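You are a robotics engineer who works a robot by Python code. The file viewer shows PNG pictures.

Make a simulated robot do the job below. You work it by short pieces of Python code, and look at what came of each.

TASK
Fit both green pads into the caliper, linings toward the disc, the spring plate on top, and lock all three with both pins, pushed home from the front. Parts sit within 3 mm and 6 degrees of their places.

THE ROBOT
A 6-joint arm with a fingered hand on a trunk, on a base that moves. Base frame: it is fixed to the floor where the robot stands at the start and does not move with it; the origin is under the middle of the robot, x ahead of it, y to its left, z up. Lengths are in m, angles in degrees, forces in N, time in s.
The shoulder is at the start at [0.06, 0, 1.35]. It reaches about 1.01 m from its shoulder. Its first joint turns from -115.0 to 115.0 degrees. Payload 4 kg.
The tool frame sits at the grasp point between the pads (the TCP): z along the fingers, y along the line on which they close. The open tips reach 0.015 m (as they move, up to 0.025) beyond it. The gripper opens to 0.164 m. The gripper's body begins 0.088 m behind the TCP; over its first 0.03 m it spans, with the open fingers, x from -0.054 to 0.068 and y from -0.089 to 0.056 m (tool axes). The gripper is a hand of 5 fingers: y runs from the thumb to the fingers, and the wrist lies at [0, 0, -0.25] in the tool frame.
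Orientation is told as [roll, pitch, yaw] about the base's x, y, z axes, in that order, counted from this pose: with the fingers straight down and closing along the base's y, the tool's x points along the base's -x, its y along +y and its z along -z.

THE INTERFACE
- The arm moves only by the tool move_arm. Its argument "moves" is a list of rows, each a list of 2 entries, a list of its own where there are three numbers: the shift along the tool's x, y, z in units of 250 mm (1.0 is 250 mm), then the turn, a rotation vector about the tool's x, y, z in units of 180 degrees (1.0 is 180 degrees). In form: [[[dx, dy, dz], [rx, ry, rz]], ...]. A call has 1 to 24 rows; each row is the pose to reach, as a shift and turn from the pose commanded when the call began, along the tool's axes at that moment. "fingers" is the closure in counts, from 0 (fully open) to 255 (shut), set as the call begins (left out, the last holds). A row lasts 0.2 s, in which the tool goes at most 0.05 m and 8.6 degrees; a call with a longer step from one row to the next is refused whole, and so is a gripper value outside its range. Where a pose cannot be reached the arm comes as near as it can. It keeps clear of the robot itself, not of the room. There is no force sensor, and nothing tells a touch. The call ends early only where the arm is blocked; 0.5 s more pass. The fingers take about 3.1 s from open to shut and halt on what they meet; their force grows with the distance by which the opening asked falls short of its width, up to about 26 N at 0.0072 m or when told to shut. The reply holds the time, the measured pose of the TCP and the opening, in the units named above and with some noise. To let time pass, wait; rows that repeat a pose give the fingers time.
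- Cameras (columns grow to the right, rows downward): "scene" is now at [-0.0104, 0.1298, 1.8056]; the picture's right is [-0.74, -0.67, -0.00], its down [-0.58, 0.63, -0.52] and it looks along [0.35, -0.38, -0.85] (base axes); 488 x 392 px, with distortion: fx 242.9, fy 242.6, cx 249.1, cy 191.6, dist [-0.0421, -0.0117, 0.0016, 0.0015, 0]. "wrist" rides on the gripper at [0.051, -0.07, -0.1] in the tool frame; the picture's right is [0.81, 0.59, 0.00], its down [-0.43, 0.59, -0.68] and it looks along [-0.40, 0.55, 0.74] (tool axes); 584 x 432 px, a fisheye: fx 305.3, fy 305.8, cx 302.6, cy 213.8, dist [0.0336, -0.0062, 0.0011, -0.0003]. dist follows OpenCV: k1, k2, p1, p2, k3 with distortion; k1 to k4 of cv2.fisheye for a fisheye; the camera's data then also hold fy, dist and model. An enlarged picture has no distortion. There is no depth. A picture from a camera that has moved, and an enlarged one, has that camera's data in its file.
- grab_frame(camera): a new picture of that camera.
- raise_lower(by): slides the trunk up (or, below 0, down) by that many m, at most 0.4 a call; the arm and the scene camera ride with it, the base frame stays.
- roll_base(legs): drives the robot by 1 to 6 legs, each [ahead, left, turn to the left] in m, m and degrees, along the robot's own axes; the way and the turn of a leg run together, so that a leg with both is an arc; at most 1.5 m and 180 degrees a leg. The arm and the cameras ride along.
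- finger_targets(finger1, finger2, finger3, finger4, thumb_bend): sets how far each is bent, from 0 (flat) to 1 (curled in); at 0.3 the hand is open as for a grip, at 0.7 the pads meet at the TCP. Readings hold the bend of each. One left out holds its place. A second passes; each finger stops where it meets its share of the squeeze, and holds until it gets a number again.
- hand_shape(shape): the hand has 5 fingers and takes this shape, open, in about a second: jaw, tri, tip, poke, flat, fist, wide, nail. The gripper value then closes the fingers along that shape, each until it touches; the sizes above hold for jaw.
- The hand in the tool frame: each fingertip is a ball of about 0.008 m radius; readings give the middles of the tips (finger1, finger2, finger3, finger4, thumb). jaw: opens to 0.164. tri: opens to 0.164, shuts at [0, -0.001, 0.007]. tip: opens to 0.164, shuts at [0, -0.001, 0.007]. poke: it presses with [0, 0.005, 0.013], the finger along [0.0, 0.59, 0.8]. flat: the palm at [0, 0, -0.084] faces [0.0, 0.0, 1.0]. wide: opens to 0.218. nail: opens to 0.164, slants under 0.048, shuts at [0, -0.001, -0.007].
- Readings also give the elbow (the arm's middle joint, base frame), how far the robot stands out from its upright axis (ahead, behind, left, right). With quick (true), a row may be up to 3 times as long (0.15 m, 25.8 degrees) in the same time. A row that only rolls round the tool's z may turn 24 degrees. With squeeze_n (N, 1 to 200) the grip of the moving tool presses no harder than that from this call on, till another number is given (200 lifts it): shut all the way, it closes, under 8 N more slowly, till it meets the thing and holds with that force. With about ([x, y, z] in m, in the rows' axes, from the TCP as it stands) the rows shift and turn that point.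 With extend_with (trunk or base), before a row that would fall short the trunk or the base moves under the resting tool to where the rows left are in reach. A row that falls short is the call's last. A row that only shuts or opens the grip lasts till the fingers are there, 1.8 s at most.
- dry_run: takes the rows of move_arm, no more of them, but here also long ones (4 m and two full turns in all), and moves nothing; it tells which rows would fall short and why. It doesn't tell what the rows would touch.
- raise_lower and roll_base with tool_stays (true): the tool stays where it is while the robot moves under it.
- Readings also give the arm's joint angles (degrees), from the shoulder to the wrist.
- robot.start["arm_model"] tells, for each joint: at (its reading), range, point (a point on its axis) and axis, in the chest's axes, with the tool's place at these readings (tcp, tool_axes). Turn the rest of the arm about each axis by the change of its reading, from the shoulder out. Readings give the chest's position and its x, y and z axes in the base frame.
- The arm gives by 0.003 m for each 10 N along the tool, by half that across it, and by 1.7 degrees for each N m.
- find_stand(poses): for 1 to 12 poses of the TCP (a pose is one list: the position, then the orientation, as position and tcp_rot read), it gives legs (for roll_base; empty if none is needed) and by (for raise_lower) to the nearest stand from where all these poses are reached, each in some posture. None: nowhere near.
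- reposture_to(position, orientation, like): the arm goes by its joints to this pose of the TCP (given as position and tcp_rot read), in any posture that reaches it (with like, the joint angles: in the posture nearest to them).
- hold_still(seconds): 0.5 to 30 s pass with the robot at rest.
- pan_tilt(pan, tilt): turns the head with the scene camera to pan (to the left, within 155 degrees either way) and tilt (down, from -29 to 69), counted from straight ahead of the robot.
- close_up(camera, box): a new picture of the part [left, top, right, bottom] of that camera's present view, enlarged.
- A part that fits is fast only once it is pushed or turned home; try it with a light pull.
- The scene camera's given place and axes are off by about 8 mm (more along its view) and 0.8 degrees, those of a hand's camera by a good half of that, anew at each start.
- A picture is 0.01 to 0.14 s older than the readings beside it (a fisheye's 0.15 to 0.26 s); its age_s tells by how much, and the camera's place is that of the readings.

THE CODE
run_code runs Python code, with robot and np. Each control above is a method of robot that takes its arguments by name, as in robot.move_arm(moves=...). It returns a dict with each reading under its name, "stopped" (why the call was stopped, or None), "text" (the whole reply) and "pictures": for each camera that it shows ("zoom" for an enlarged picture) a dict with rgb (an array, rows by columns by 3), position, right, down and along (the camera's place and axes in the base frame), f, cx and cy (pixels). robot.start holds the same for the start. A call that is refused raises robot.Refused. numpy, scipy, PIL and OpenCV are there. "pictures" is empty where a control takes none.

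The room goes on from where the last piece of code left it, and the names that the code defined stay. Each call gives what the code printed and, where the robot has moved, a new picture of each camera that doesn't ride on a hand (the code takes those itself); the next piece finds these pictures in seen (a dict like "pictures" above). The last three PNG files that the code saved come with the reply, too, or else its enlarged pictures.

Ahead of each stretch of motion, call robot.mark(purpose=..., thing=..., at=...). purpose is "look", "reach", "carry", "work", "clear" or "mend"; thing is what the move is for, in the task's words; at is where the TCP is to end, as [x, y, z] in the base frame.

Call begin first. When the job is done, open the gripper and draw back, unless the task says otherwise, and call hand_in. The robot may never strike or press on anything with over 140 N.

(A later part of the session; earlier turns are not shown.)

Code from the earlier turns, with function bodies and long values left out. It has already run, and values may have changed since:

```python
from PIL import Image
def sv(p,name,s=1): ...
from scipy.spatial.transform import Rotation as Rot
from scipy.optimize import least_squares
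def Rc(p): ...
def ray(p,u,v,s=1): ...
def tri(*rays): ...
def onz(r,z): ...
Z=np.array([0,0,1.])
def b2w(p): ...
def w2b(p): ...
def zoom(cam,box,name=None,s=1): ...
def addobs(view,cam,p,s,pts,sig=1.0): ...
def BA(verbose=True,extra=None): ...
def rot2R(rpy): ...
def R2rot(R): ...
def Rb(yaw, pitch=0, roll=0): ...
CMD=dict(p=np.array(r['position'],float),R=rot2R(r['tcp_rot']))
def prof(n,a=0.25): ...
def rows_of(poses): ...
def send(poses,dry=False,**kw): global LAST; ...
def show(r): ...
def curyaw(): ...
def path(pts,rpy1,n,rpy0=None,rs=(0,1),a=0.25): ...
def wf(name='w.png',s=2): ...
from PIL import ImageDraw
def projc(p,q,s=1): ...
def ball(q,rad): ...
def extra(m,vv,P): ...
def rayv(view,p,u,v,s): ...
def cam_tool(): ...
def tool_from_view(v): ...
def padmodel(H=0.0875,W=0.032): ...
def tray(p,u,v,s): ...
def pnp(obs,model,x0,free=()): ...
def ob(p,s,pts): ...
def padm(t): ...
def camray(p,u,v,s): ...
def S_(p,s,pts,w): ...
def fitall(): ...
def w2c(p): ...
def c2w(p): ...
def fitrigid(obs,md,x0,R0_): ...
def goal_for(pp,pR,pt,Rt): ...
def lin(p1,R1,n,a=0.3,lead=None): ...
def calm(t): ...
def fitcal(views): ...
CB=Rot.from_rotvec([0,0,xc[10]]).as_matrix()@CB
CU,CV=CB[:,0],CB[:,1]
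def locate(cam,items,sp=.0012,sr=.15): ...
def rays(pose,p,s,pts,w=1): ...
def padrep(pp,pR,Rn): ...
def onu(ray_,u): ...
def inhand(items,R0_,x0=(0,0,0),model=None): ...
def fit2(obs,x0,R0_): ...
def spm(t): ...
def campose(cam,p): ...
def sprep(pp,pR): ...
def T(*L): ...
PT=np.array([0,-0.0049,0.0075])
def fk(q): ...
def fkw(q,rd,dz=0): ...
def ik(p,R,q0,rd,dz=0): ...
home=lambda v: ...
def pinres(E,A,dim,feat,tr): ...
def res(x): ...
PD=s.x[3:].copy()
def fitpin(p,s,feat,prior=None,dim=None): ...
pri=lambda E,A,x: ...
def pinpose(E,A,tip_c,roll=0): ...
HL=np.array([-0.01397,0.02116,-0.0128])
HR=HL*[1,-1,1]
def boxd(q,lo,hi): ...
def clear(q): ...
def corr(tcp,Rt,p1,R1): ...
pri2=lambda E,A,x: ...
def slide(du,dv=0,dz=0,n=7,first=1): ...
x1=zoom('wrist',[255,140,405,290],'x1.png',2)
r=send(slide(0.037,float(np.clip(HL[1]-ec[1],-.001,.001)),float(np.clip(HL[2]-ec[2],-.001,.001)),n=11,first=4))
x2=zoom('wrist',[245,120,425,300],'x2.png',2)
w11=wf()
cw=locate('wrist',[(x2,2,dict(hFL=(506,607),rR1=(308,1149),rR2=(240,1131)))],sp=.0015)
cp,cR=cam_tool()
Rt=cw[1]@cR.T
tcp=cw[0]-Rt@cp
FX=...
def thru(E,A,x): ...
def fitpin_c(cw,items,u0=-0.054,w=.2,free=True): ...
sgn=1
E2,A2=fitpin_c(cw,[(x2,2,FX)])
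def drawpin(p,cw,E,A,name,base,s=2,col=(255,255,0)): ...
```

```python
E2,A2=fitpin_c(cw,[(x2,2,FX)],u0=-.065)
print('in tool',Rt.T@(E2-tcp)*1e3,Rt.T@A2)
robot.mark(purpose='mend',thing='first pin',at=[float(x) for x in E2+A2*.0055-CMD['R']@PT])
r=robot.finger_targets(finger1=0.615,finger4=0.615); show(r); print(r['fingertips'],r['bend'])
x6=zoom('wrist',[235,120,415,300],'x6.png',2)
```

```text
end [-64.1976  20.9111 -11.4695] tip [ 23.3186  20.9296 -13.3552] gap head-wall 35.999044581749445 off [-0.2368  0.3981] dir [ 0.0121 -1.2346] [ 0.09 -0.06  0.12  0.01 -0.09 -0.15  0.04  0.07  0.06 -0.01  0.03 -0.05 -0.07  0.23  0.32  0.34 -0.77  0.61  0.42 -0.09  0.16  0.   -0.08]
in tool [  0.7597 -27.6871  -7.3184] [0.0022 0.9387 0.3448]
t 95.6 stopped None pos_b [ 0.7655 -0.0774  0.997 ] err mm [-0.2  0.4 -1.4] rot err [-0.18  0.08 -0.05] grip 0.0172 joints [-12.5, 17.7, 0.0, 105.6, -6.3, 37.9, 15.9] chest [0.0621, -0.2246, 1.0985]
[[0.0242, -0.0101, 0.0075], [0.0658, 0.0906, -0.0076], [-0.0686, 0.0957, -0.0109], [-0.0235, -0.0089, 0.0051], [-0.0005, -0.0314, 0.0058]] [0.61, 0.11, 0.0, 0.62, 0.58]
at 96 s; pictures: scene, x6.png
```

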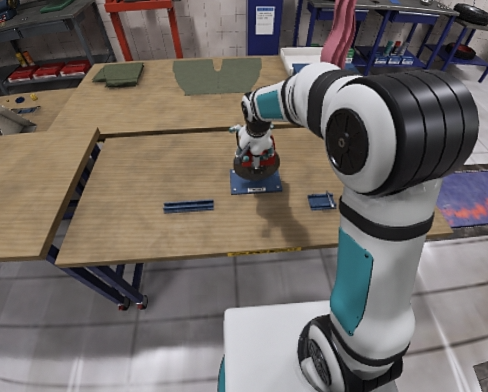

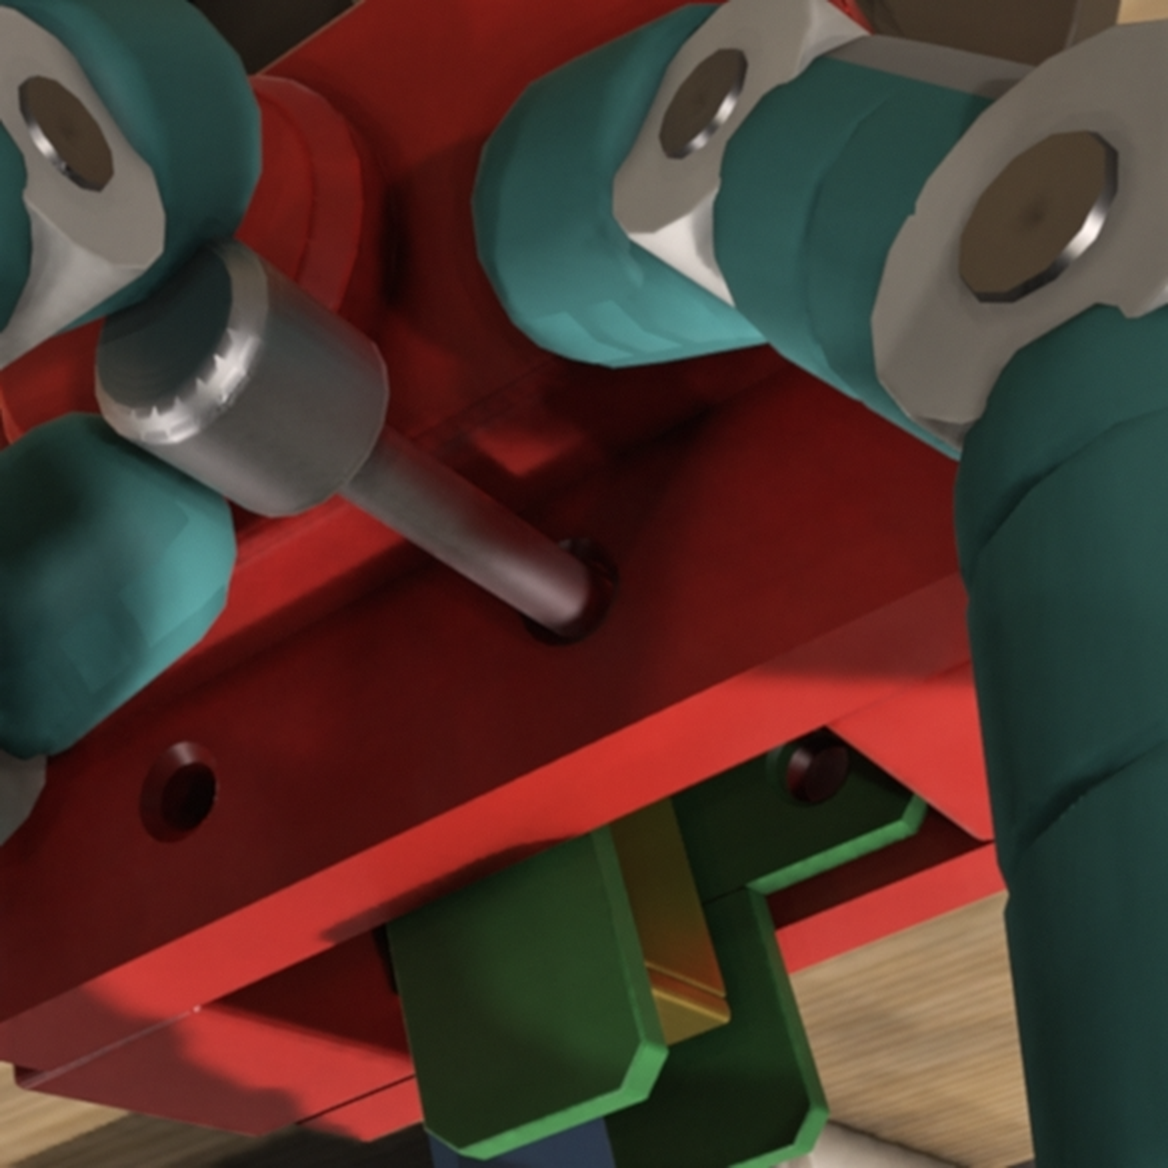

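```python
x7=zoom('wrist',[325,215,385,270],'x7.png',2)
cw=locate('wrist',[(x6,2,dict(hFL=(571,591),hFR=(179,792),rR1=(367,1141),rR2=(297,1123)))],sp=.0015)
cp,cR=cam_tool(); Rt=cw[1]@cR.T; tcp=cw[0]-Rt@cp; print('tcp seen',w2c(tcp)*1e3,'cmd',w2c(CMD['p'])*1e3)
FY=dict(end=[(166,326)],head=[(135,445),(195,479),(250,510),(270,266),(320,304),(366,339)],rim=[(388,385),(378,440),(338,492),(280,518)],shaft=[(342,496),(440,558),(540,624),(390,428),(480,492),(570,556)])
E2,A2=fitpin_c(cw,[(x6,2,FY)],u0=-.065)
for q in [(808,766)]: print('rear pad hole',onu((cw[0],cw[1]@camray(x6,*q,2)),.0355))
for nm,q,u in [('rear tab q6f',(812,1108),.0355),('rear tab root',(746,886),.0355),('front tab q6',(644,1040),.0005),('front tab q2',(620,1088),.0005),('front tab q1',(460,1148),.0005),('handle kBR',(729,1021),.029)]: print(nm,onu((cw[0],cw[1]@camray(x6,*q,2)),u))
print('thumb',w2c(tcp+Rt@np.array(r['fingertips'][4]))*1e3)
```

```text
wrist shift [ 0.3  1.  -0.8] [0.03 0.06 0.06] res px [0.1 0.4 0.9 0.4]
tcp seen [-34.3268  19.4819  -8.6412] cmd [-34.8975  20.5307  -6.0505]
end [-63.8934  20.5312 -11.6242] tip [ 23.6264  20.9912 -13.2663] gap head-wall 35.694300185982506 off [-0.3298  0.4083] dir [ 0.3011 -1.075 ] [ 0.07 -0.1   0.14  0.06  0.   -0.06 -0.06 -0.07 -0.09 -0.03  0.01 -0.08 -0.03  0.22  0.23  0.42  0.35  0.31  0.26 -0.13  0.16  0.02 -0.07]
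rear pad hole [ 35.5     20.6105 -12.8691]
rear tab q6f [35.5    10.4072 19.5337]
rear tab root [35.5    10.5037 -3.5525]
front tab q6 [ 0.5    10.9357 19.1067]
front tab q2 [ 0.5     7.8285 22.062 ]
front tab q1 [ 0.5    -7.9155 21.975 ]
handle kBR [29.      7.2642 10.9088]
thumb [-62.0824  18.9069 -24.4257]
at 96 s; pictures: x7.png
```

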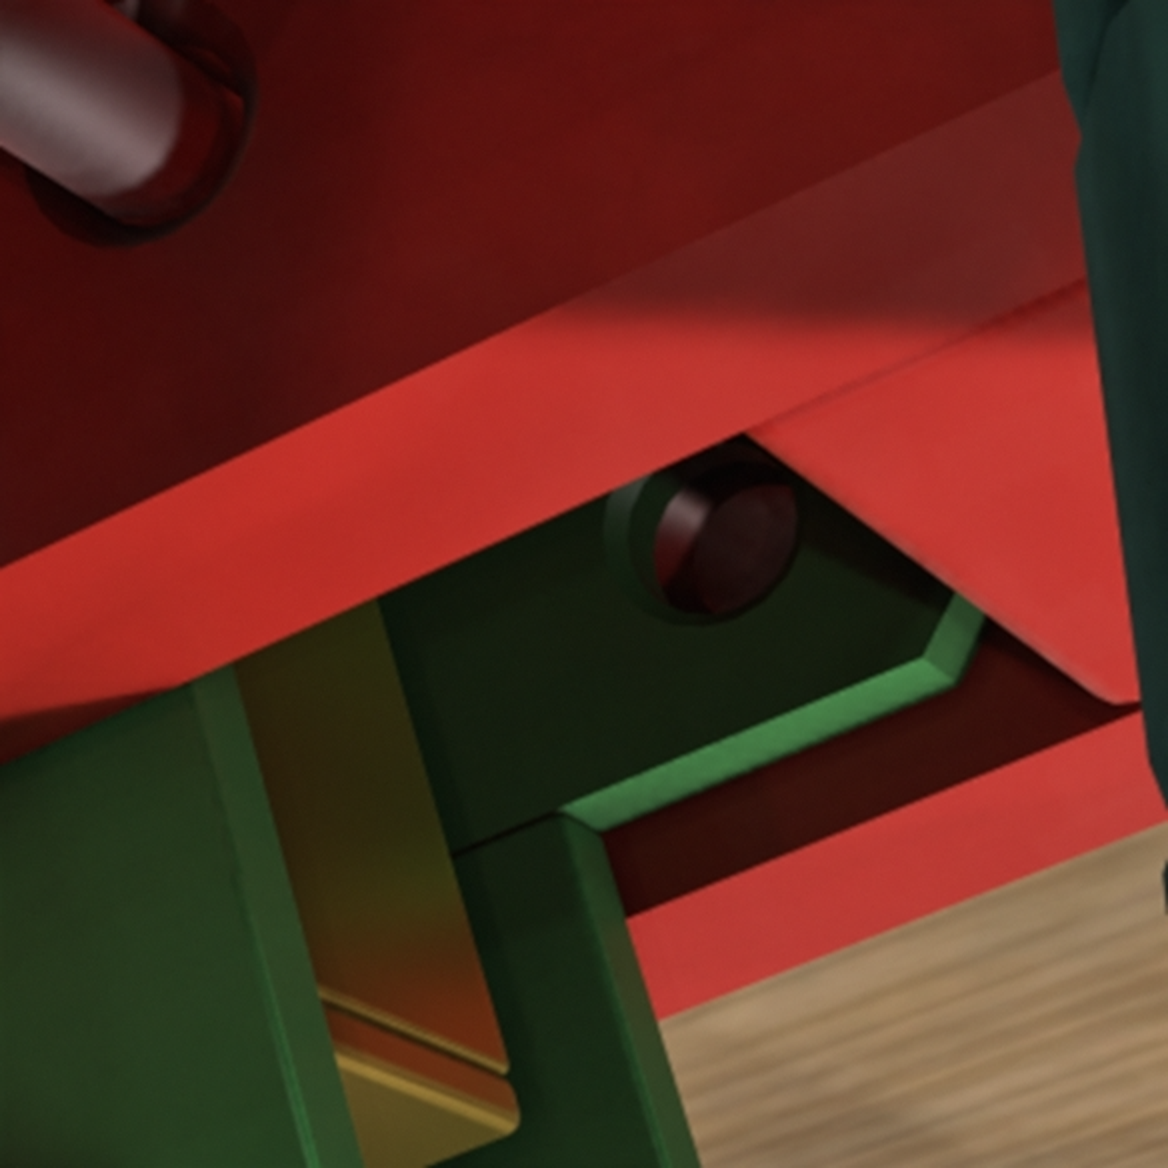

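```python
d=np.array([-.0562,.0211,-.0071])-w2c(tcp);print(d)
r=send(slide(d[0],d[1],d[2],n=5,first=4))
x8=zoom('wrist',[235,120,415,300],'x8.png',2)
```

```text
[-0.0219  0.0016  0.0015]
t 97.1 stopped None pos_b [ 0.7444 -0.0769  0.9993] err mm [ 0.5 -0.2 -0.7] rot err [-0.18  0.08 -0.05] grip 0.0197 joints [-13.3, 14.6, 0.0, 109.5, -6.8, 37.2, 17.0] chest [0.0621, -0.2247, 1.0986]
at 97 s; pictures: scene, x8.png
```

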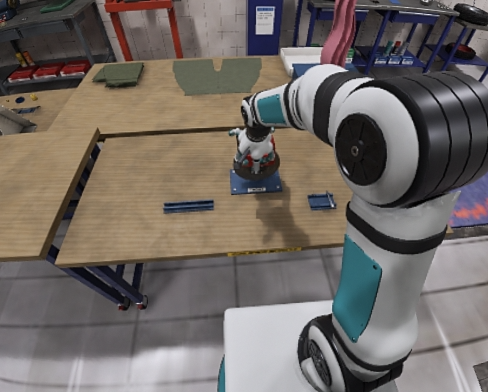

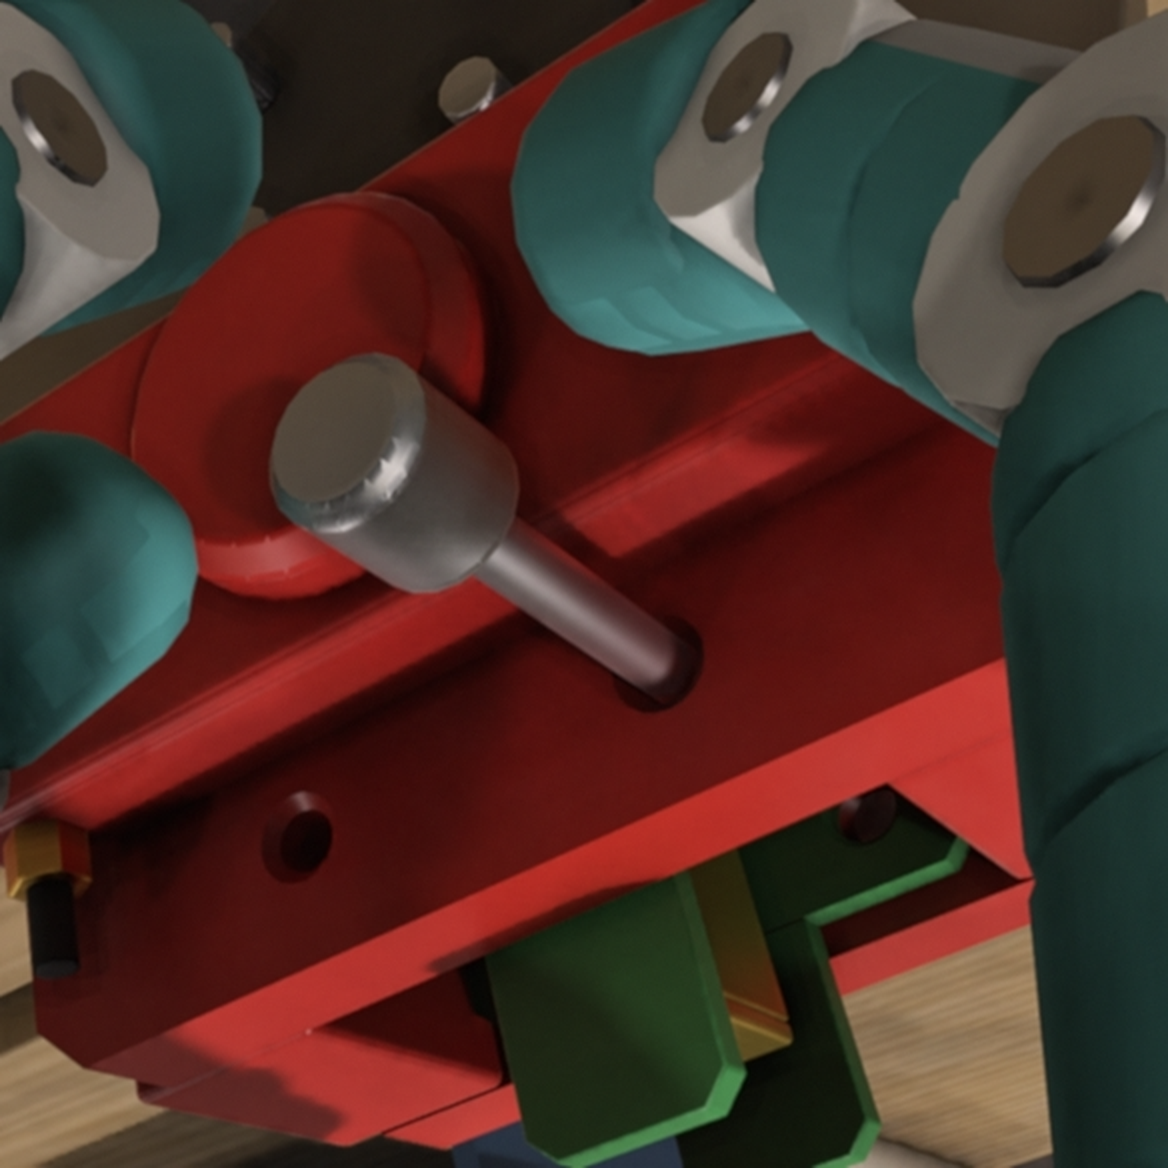

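```python
cw=locate('wrist',[(x8,2,dict(hFL=(659,664),hFR=(298,837),rR1=(448,1151),rR2=(385,1135),fR1=(87,1068),fR0=(38,1030),nip=(56,968)))],sp=.0015)
cp,cR=cam_tool(); Rt=cw[1]@cR.T; tcp=cw[0]-Rt@cp; print('tcp seen',w2c(tcp)*1e3,'cmd',w2c(CMD['p'])*1e3)
FY=dict(end=[(334,430)],head=[(295,522),(345,556),(392,586),(418,374),(460,408),(503,443)],rim=[(519,485),(511,530),(474,577),(425,593)],shaft=[(477,578),(560,636),(635,689),(518,518),(590,571),(662,625)])
E2,A2=fitpin_c(cw,[(x8,2,FY)],u0=-.065)
print('in tool',Rt.T@(E2-tcp)*1e3,Rt.T@A2,'at 5.5',Rt.T@(E2+A2*.0055-tcp)*1e3,r['fingertips'])
```

```text
wrist shift [ 1.3  0.4 -1.2] [ 0.09  0.14 -0.11] res px [0.5 1.1 1.8 0.4 1.8 1.1 1. ]
tcp seen [-56.2996  22.0272  -5.9893] cmd [-56.7706  22.1488  -4.5092]
end [-65.3597  21.6289 -12.646 ] tip [ 22.1735  20.916  -12.8923] gap head-wall 37.15840612731096 off [-0.0064  0.2898] dir [-0.4666 -0.1612] [ 0.05 -0.01  0.06 -0.12  0.02  0.04 -0.08 -0.09 -0.12 -0.09  0.03  0.08 -0.1   0.23  0.33  0.48  0.35  0.42  0.44 -0.    0.12 -0.03 -0.01]
in tool [ -0.3806 -10.7413   3.3219] [-0.0091  0.9439  0.3302] at 5.5 [-0.4305 -5.5501  5.1382] [[0.0251, -0.0077, 0.0064], [0.0658, 0.0906, -0.0076], [-0.0686, 0.0957, -0.0109], [-0.0242, -0.0098, 0.0072], [0.0, -0.032, 0.007]]
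at 97 s; pictures: none, as the robot has not moved
```

```python
TH=np.array([0,-0.009,0.007])
tgt=np.array([-.0654-.008-.004,.0213,-.0127])-CB.T@Rt@TH; d=tgt-w2c(tcp);print(tgt,d)
robot.mark(purpose='reach',thing='first pin',at=[float(x) for x in c2w(tgt)])
r=send(slide(d[0],d[1],d[2],n=4,first=3))
r=robot.finger_targets(finger1=0.52,finger4=0.52,thumb_bend=0.69); show(r); print(r['fingertips'],r['bend'])
x9=zoom('wrist',[235,120,415,300],'x9.png',2)
```

```text
[-0.0712  0.0213 -0.0031] [-0.0149 -0.0007  0.0029]
t 98.1 stopped None pos_b [ 0.7298 -0.077   1.0017] err mm [ 0.9  0.7 -1.1] rot err [-0.18  0.08 -0.05] grip 0.0197 joints [-13.6, 12.2, 0.0, 112.1, -7.0, 37.0, 17.6] chest [0.0619, -0.2246, 1.0986]
t 99.1 stopped None pos_b [ 0.7299 -0.0769  1.0015] err mm [ 0.9  0.8 -1.3] rot err [-0.18  0.08 -0.05] grip 0.0268 joints [-13.6, 12.3, 0.0, 112.0, -7.0, 37.0, 17.5] chest [0.062, -0.2247, 1.0986]
[[0.0419, -0.0126, 0.0056], [0.0658, 0.0906, -0.0076], [-0.0686, 0.0957, -0.0109], [-0.0417, -0.0145, 0.0059], [-0.0006, -0.0096, 0.0075]] [0.53, 0.11, 0.0, 0.52, 0.69]
at 99 s; pictures: scene, x9.png
```

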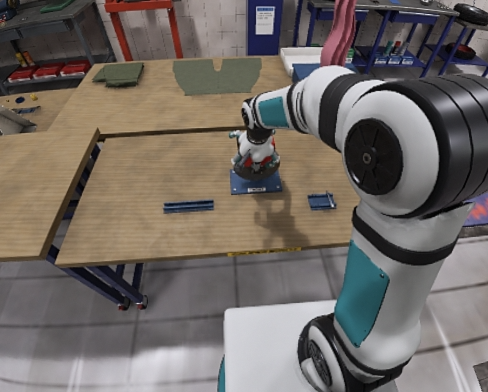

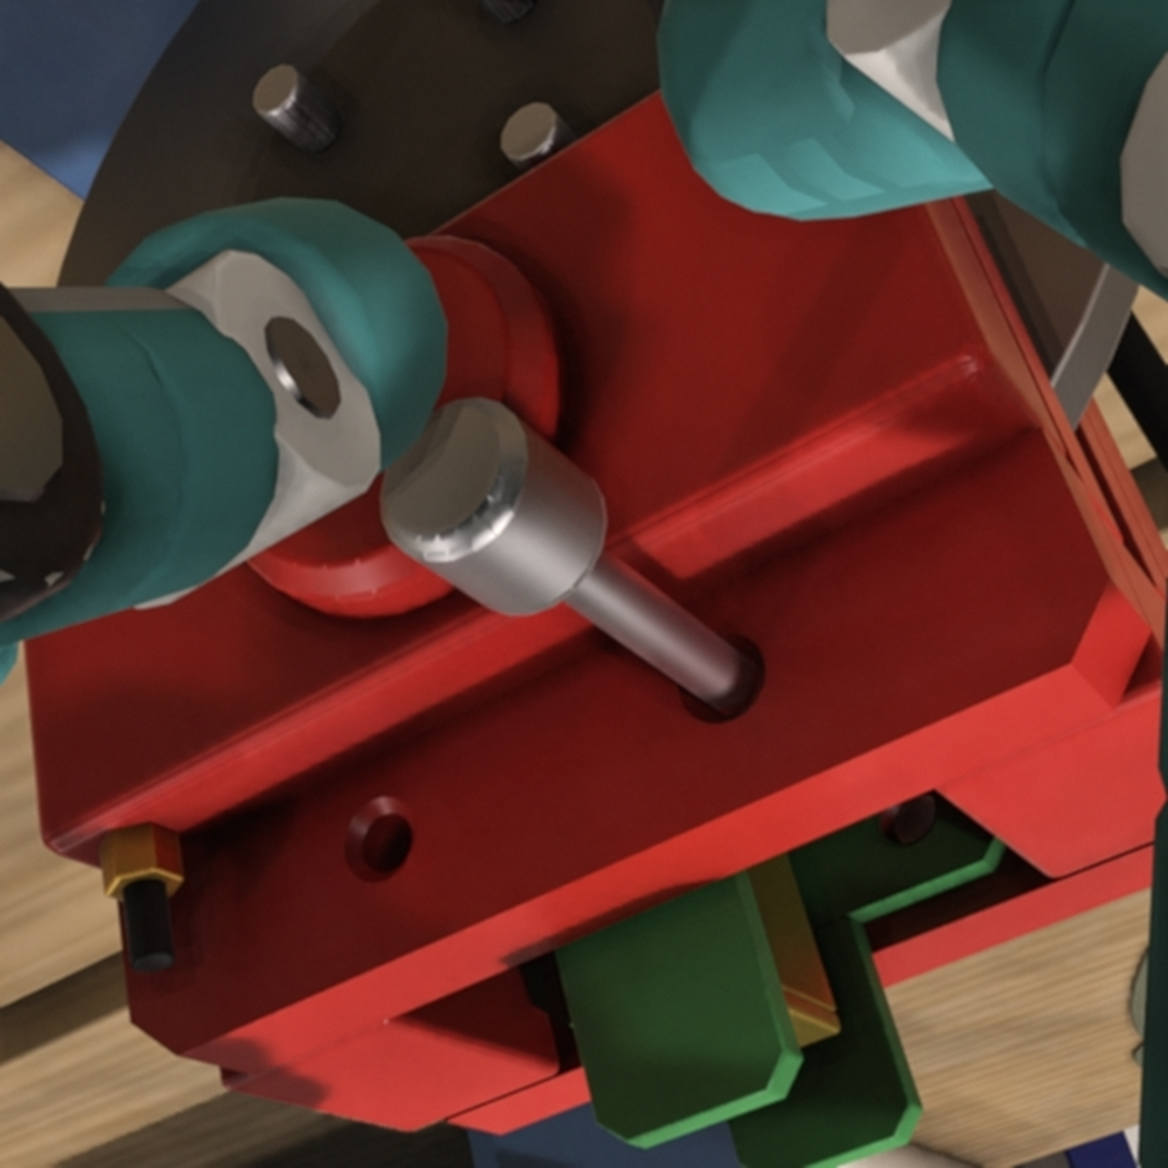

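```python
def seen(p,pts,sp=.0015):
    global cw,Rt,tcp
    cw=locate('wrist',[(p,2,pts)],sp=sp)
    cp,cR=cam_tool(); Rt=cw[1]@cR.T; tcp=cw[0]-Rt@cp; print('tcp seen',w2c(tcp)*1e3,'cmd',w2c(CMD['p'])*1e3,'thumb',w2c(tcp+Rt@np.array(r['fingertips'][4]))*1e3)
seen(x9,dict(hFL=(721,678),hFR=(379,838),rR1=(499,1135),rR2=(446,1120),fR1=(180,1055),fR0=(132,1022),nip=(152,963),fL1=(1071,664),fL0=(1113,585),fL2=(1115,707)))
th_=w2c(tcp+Rt@np.array(r['fingertips'][4]))
robot.mark(purpose='work',thing='first pin',at=[float(x) for x in CMD['p']+CU*0.044])
r=send(slide(0.026,float(HL[1]-th_[1]),float(HL[2]+0.0008-th_[2]),n=9,first=2)); print(r['fingertips'],r['bend'])
y1=zoom('wrist',[235,120,425,300],'y1.png',2)
```

```text
wrist shift [-0.3 -0.1 -0.1] [-0.12 -0.    0.01] res px [1.7 2.1 0.8 0.6 2.  0.3 0.8 1.1 2.9 1.2]
tcp seen [-71.1786  21.5869  -2.6397] cmd [-71.6607  21.4406  -1.658 ] thumb [-77.7656  20.9332 -12.8844]
t 101.4 stopped None pos_b [ 0.7507 -0.0767  1.0002] err mm [-4.2  0.3 -3.2] rot err [-0.19  0.78 -0.15] grip 0.0288 joints [-12.9, 16.0, 0.0, 107.4, -6.2, 38.5, 16.3] chest [0.0633, -0.2243, 1.0988]
[[0.0434, -0.0136, 0.0065], [0.0658, 0.0906, -0.0076], [-0.0686, 0.0957, -0.0109], [-0.0431, -0.0141, 0.0058], [-0.0001, -0.0058, 0.0043]] [0.52, 0.11, 0.0, 0.52, 0.68]
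at 101 s; pictures: scene, y1.png
```

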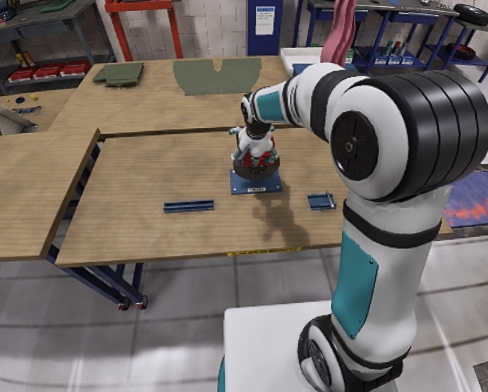

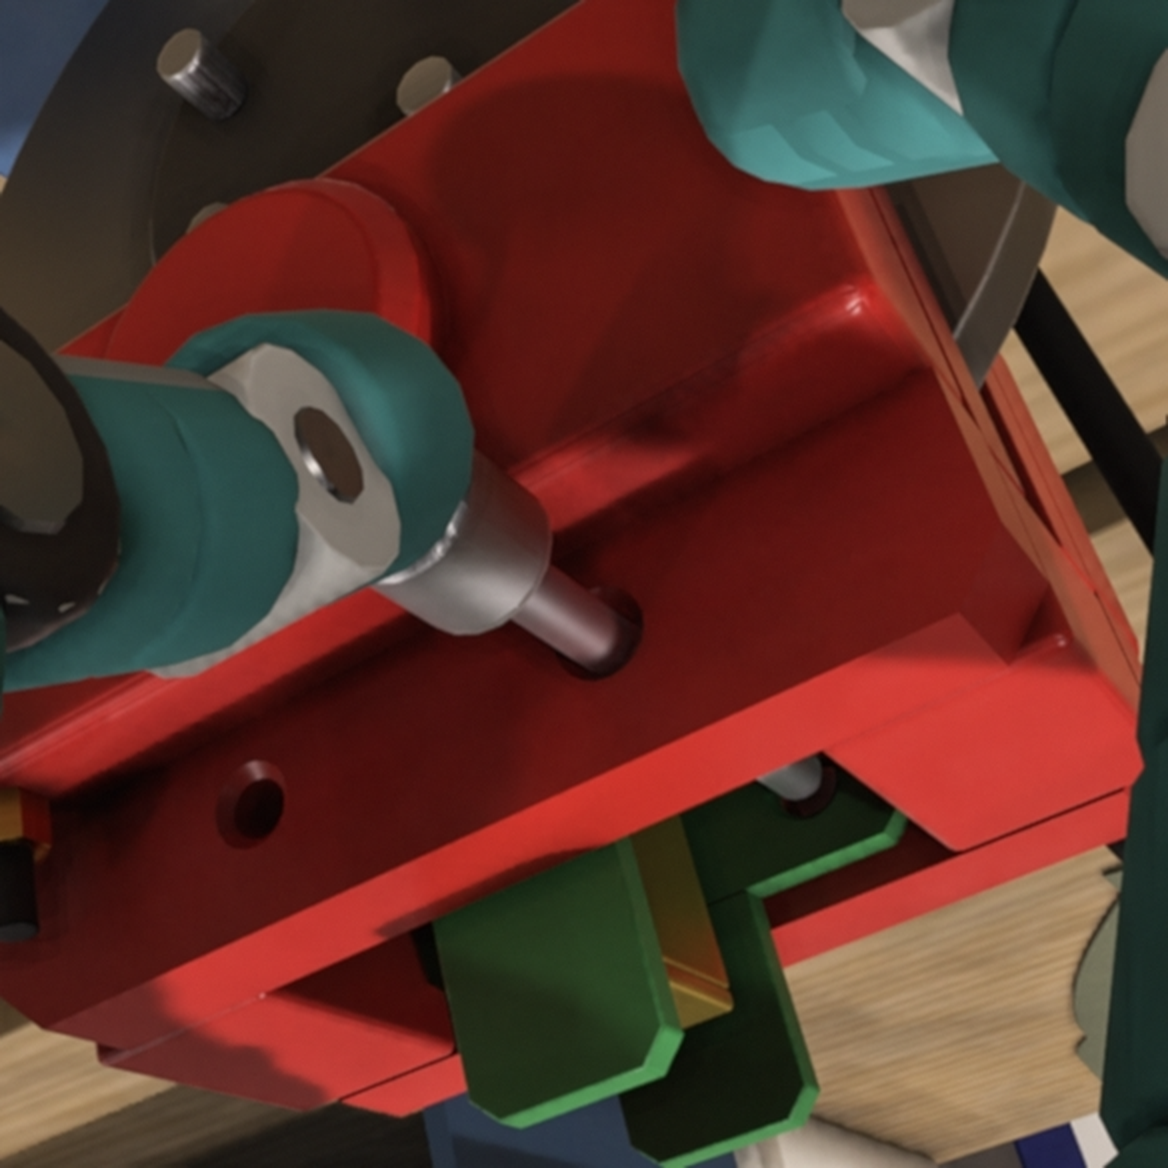

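```python
y2=zoom('wrist',[335,215,385,262],'y2.png',2)
y3=zoom('wrist',[280,170,360,240],'y3.png',2)
seen(y1,dict(hFL=(596,632),hFR=(251,804),rR1=(404,1117),rR2=(342,1100),fR1=(46,1029),fL1=(960,613),fL2=(1008,666)))
FY=dict(head=[(380,594),(410,613),(440,630),(480,452),(510,475),(535,498)],rim=[(552,540),(545,577),(510,620),(465,635)],shaft=[(514,622),(550,646),(580,666),(553,567),(590,594),(605,606)])
E2,A2=fitpin_c(cw,[(y1,2,FY)],u0=-.05)
print(r['text'])
```

```text
Traceback (most recent call last):
  File "code86", line 4, in <module>
    seen(y1,dict(hFL=(596,632),hFR=(251,804),rR1=(404,1117),rR2=(342,1100),fR1=(46,1029),fL1=(960,613),fL2=(1008,666)))
    ~~~~^^^^^^^^^^^^^^^^^^^^^^^^^^^^^^^^^^^^^^^^^^^^^^^^^^^^^^^^^^^^^^^^^^^^^^^^^^^^^^^^^^^^^^^^^^^^^^^^^^^^^^^^^^^^^^^
TypeError: 'dict' object is not callable
at 101 s; pictures: y2.png, y3.png
```

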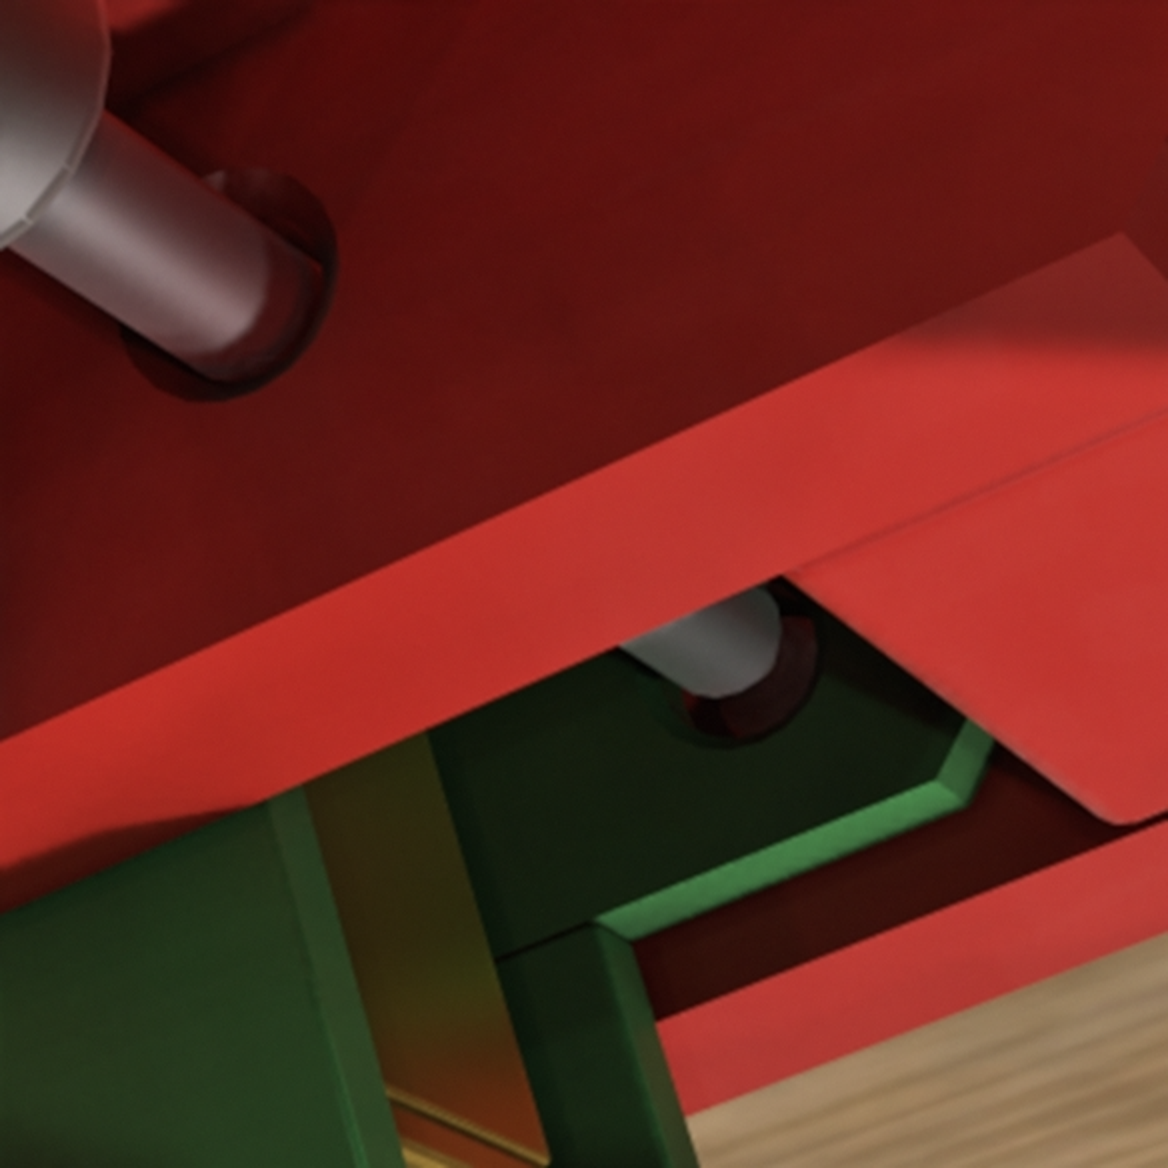

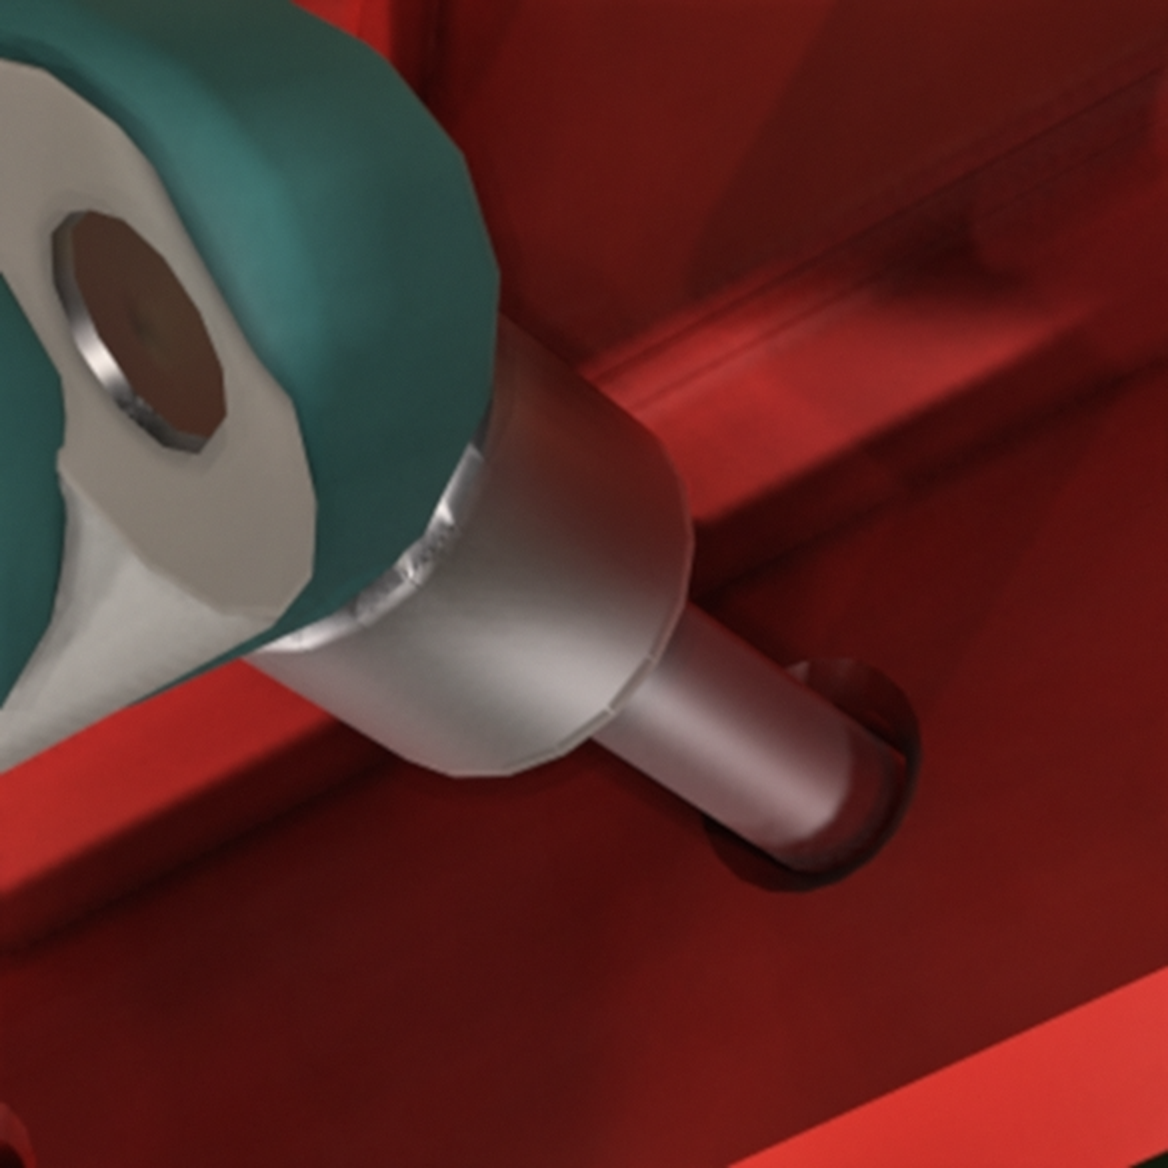

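```python
def whereami(p,pts,sp=.0015):
    global cw,Rt,tcp
    cw=locate('wrist',[(p,2,pts)],sp=sp)
    cp,cR=cam_tool(); Rt=cw[1]@cR.T; tcp=cw[0]-Rt@cp; print('tcp seen',w2c(tcp)*1e3,'cmd',w2c(CMD['p'])*1e3,'rot',np.degrees(CB.T@Rot.from_matrix(Rt@CMD['R'].T).as_rotvec()),'thumb',w2c(tcp+Rt@np.array(r['fingertips'][4]))*1e3)
whereami(y1,dict(hFL=(596,632),hFR=(251,804),rR1=(404,1117),rR2=(342,1100),fR1=(46,1029),fL1=(960,613),fL2=(1008,666)))
FY=dict(head=[(250,662),(330,714),(400,757),(505,319),(580,375),(650,428)],rim=[(693,540),(686,600),(590,738),(480,778)],shaft=[(594,740),(700,811),(760,851),(692,603),(780,665),(850,715)])
E2,A2=fitpin_c(cw,[(y3,2,FY),(y2,2,dict(tip=[(781,625),(760,677),(720,698)]))],u0=-.05)
drawpin(y2,cw,E2,A2,'o.png','y2.png')
for q in [(818,640),(735,747),(668,705),(780,625),(720,698),(765,592)]: print(q,onu((cw[0],cw[1]@camray(y2,*q,2)),.0365))
for nm,q,u in [('rear tab root',(594,922),.0355),('shoulder',(939,781),.0355)]: print(nm,onu((cw[0],cw[1]@camray(y2,*q,2)),u))
```

```text
wrist shift [-0.2  1.6 -0.3] [-0.04  0.03 -0.07] res px [2.9 2.  1.3 0.3 1.2 1.8 0.6]
tcp seen [-50.5134  21.4004  -5.4616] cmd [-45.6607  21.6673  -1.0736] rot [-0.3074  0.9226 -0.2815] thumb [-54.6535  21.2843 -11.3765]
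end [-50.3327  21.1764 -11.7418] tip [ 37.1951  21.4738 -12.934 ] gap head-wall 22.13226949175512 off [0.1636 0.768 ] dir [ 0.1947 -0.7805] [-0.02  0.07  0.08 -0.07 -0.01  0.02 -0.03  0.02  0.01  0.    0.34  0.39  0.41  0.41  0.47  0.5   0.67 -0.26  0.82  0.07  0.31  0.01 -0.05]
(818, 640) [ 36.5     24.7588 -12.4807]
(735, 747) [36.5    19.4136 -9.2208]
(668, 705) [ 36.5     16.9951 -12.4523]
(780, 625) [ 36.5     23.3007 -13.9173]
(720, 698) [ 36.5     19.477  -11.7482]
(765, 592) [ 36.5     23.1402 -15.7431]
rear tab root [35.5    10.718  -3.5674]
shoulder [35.5    28.0795 -3.5475]
at 101 s; pictures: o.png
```

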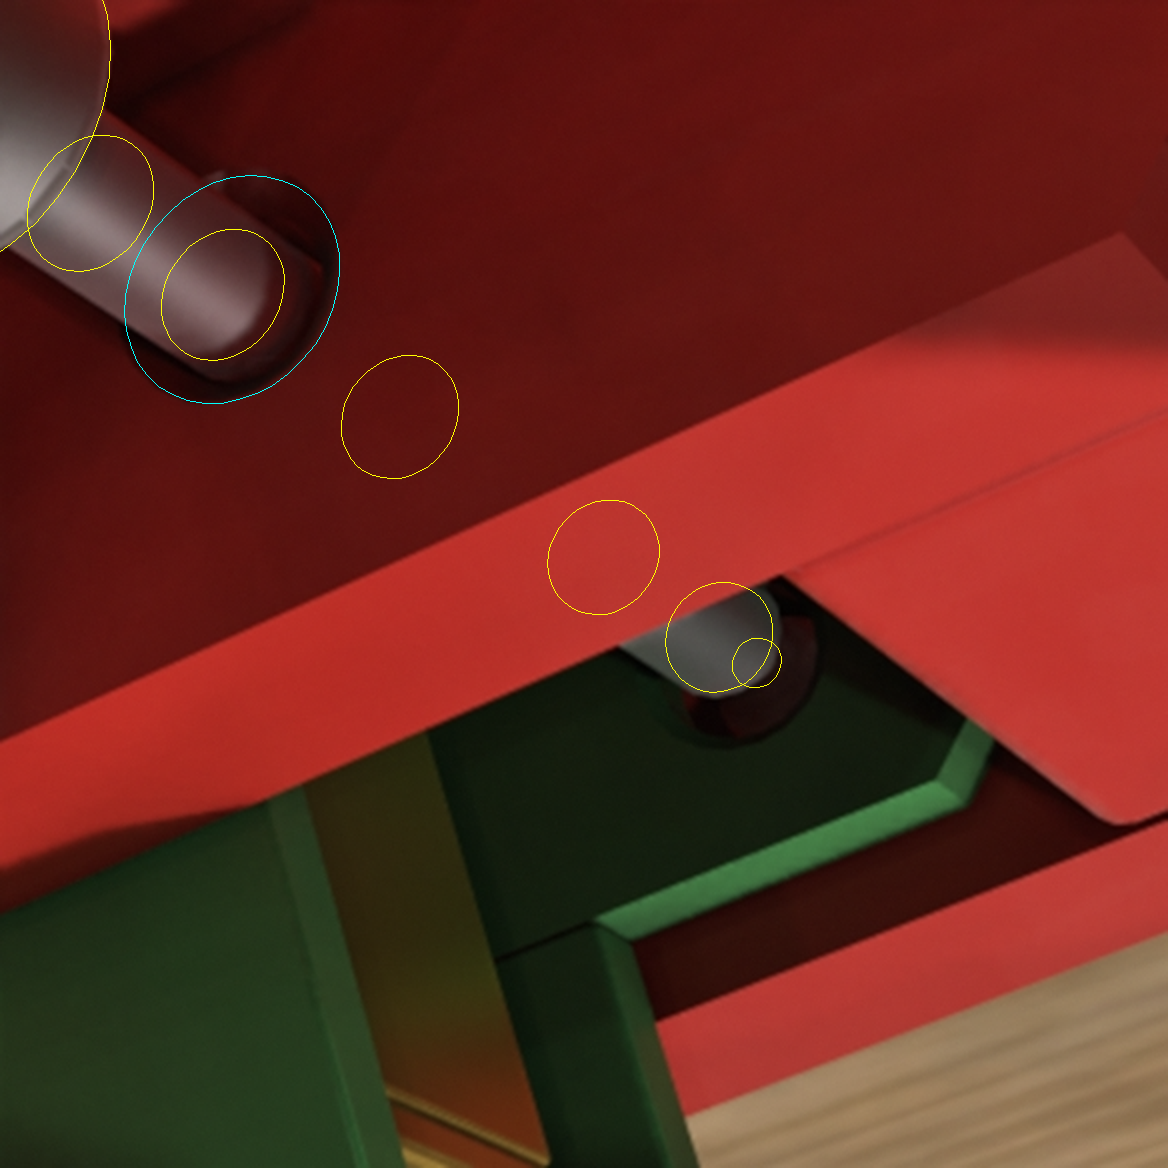

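```python
PD[2]=0.003
r=send(slide(0.0,0.0,-0.003,n=4,first=4)); print(r['fingertips'],r['bend'])
y4=zoom('wrist',[235,120,425,300],'y4.png',2)
y5=zoom('wrist',[335,215,385,262],'y5.png',2)
```

```text
t 102.7 stopped None pos_b [ 0.7523 -0.0782  0.9988] err mm [-2.6 -1.3 -1.6] rot err [-0.18  0.28 -0.05] grip 0.0282 joints [-12.9, 16.1, 0.0, 107.5, -6.4, 38.0, 16.4] chest [0.0632, -0.2244, 1.0989]
[[0.0434, -0.0136, 0.0065], [0.0658, 0.0906, -0.0076], [-0.0686, 0.0957, -0.0109], [-0.0431, -0.0141, 0.0058], [-0.0005, -0.0071, 0.0047]] [0.52, 0.11, 0.0, 0.52, 0.69]
at 103 s; pictures: scene, y4.png, y5.png
```

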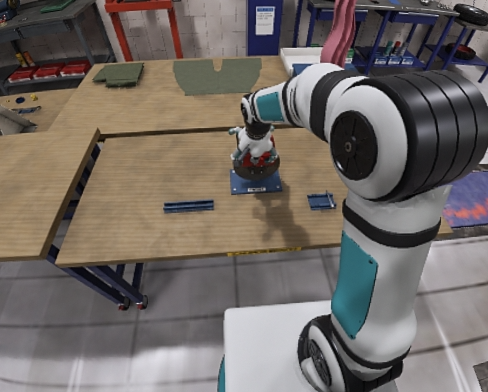

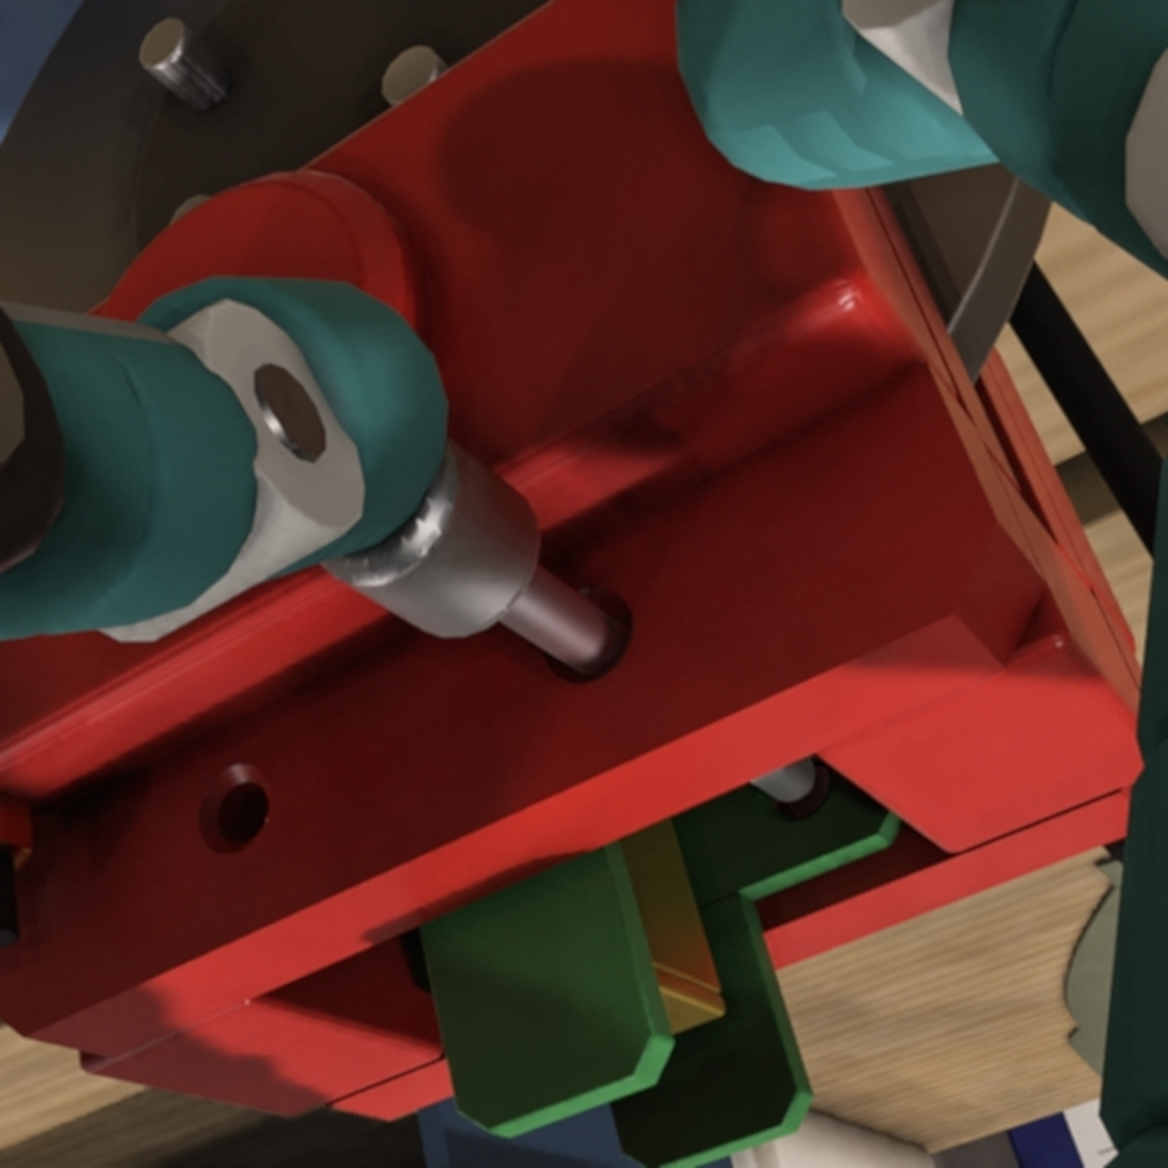

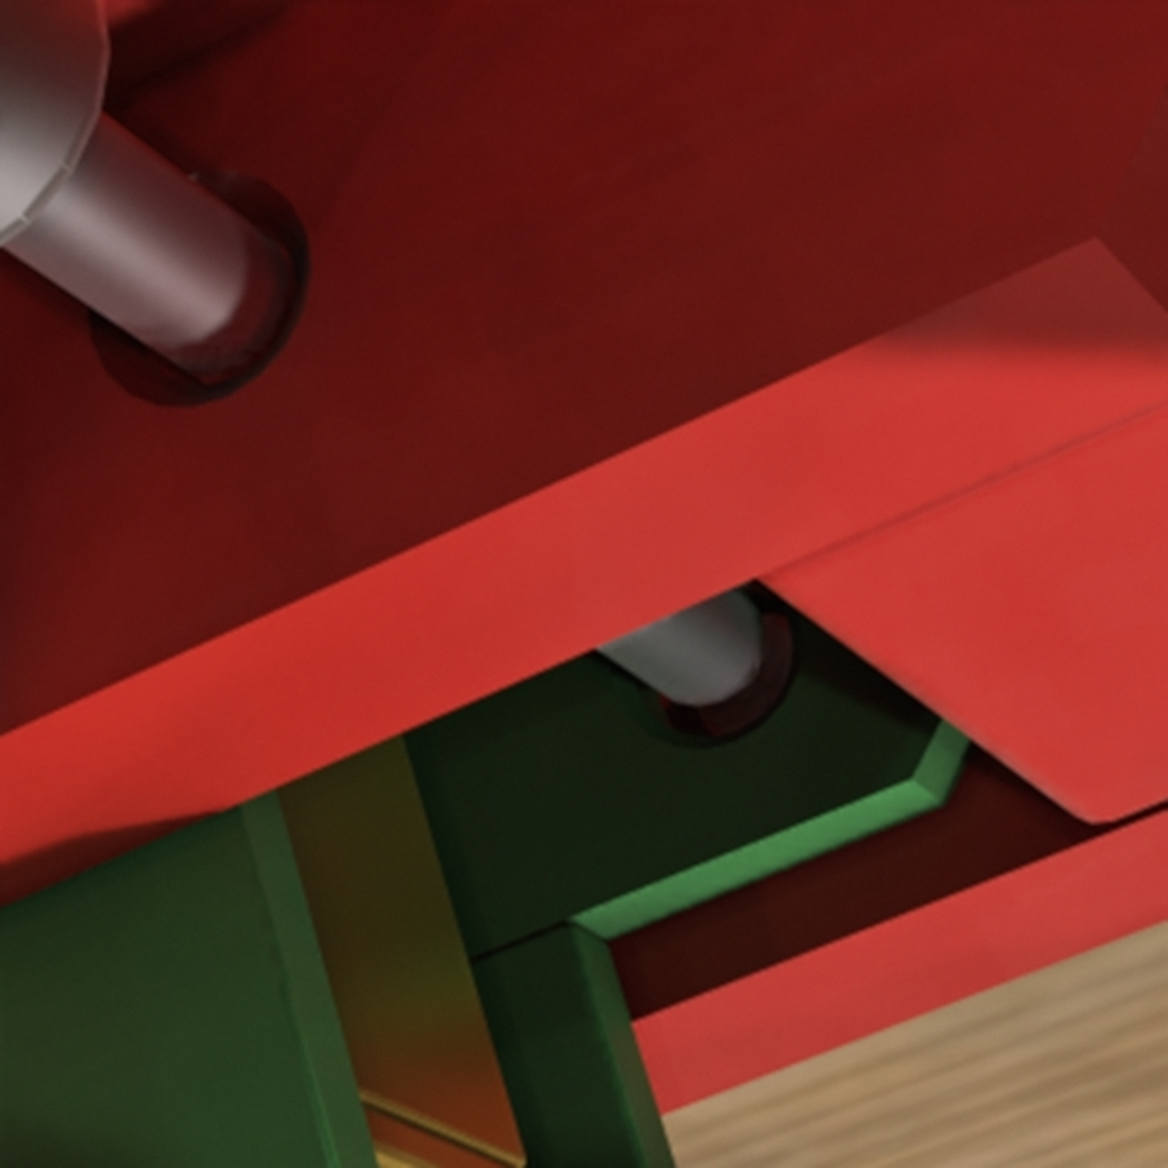

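```python
y6=zoom('wrist',[280,170,360,240],'y6.png',2)
whereami(y4,dict(hFL=(587,635),hFR=(235,808),rR1=(390,1122),rR2=(331,1106),fR1=(30,1036),fL1=(954,616),fL2=(1003,667)))
FY=dict(head=[(340,579),(380,606),(420,629),(455,443),(490,470),(520,495)],rim=[(540,540),(533,577),(498,624),(450,637)],shaft=[(500,624),(535,648),(565,668),(540,568),(570,590),(595,609)])
E2,A2=fitpin_c(cw,[(y4,2,FY),(y5,2,dict(tip=[(763,635),(742,686),(700,708)]))],u0=-.05)
q=np.array(r['joint angles']); print(np.round(q-ik(CMD['p'],CMD['R'],q,r),2))
```

```text
wrist shift [ 0.5 -0.6 -0.5] [ 0.02  0.09 -0.05] res px [2.  2.3 1.3 0.8 1.8 1.9 0.2]
tcp seen [-48.0371  21.4641  -6.8924] cmd [-45.6607  21.6673  -4.0736] rot [-0.2688  0.5525 -0.1607] thumb [-53.2398  20.9403 -13.6309]
end [-49.5339  20.8824 -12.3368] tip [ 38.0001  21.1177 -12.9444] gap head-wall 21.33247256000478 off [-0.1633  0.468 ] dir [ 0.154  -0.3977] [-0.07  0.12  0.03  0.1   0.11 -0.01 -0.01 -0.01  0.11 -0.14  0.    0.09  0.13 -0.   -0.02 -0.09  0.78 -0.28  0.74 -0.07  0.19  0.01 -0.03]
[-0.15  0.12 -0.   -0.08 -0.31  0.47  0.43]
at 103 s; pictures: y6.png
```

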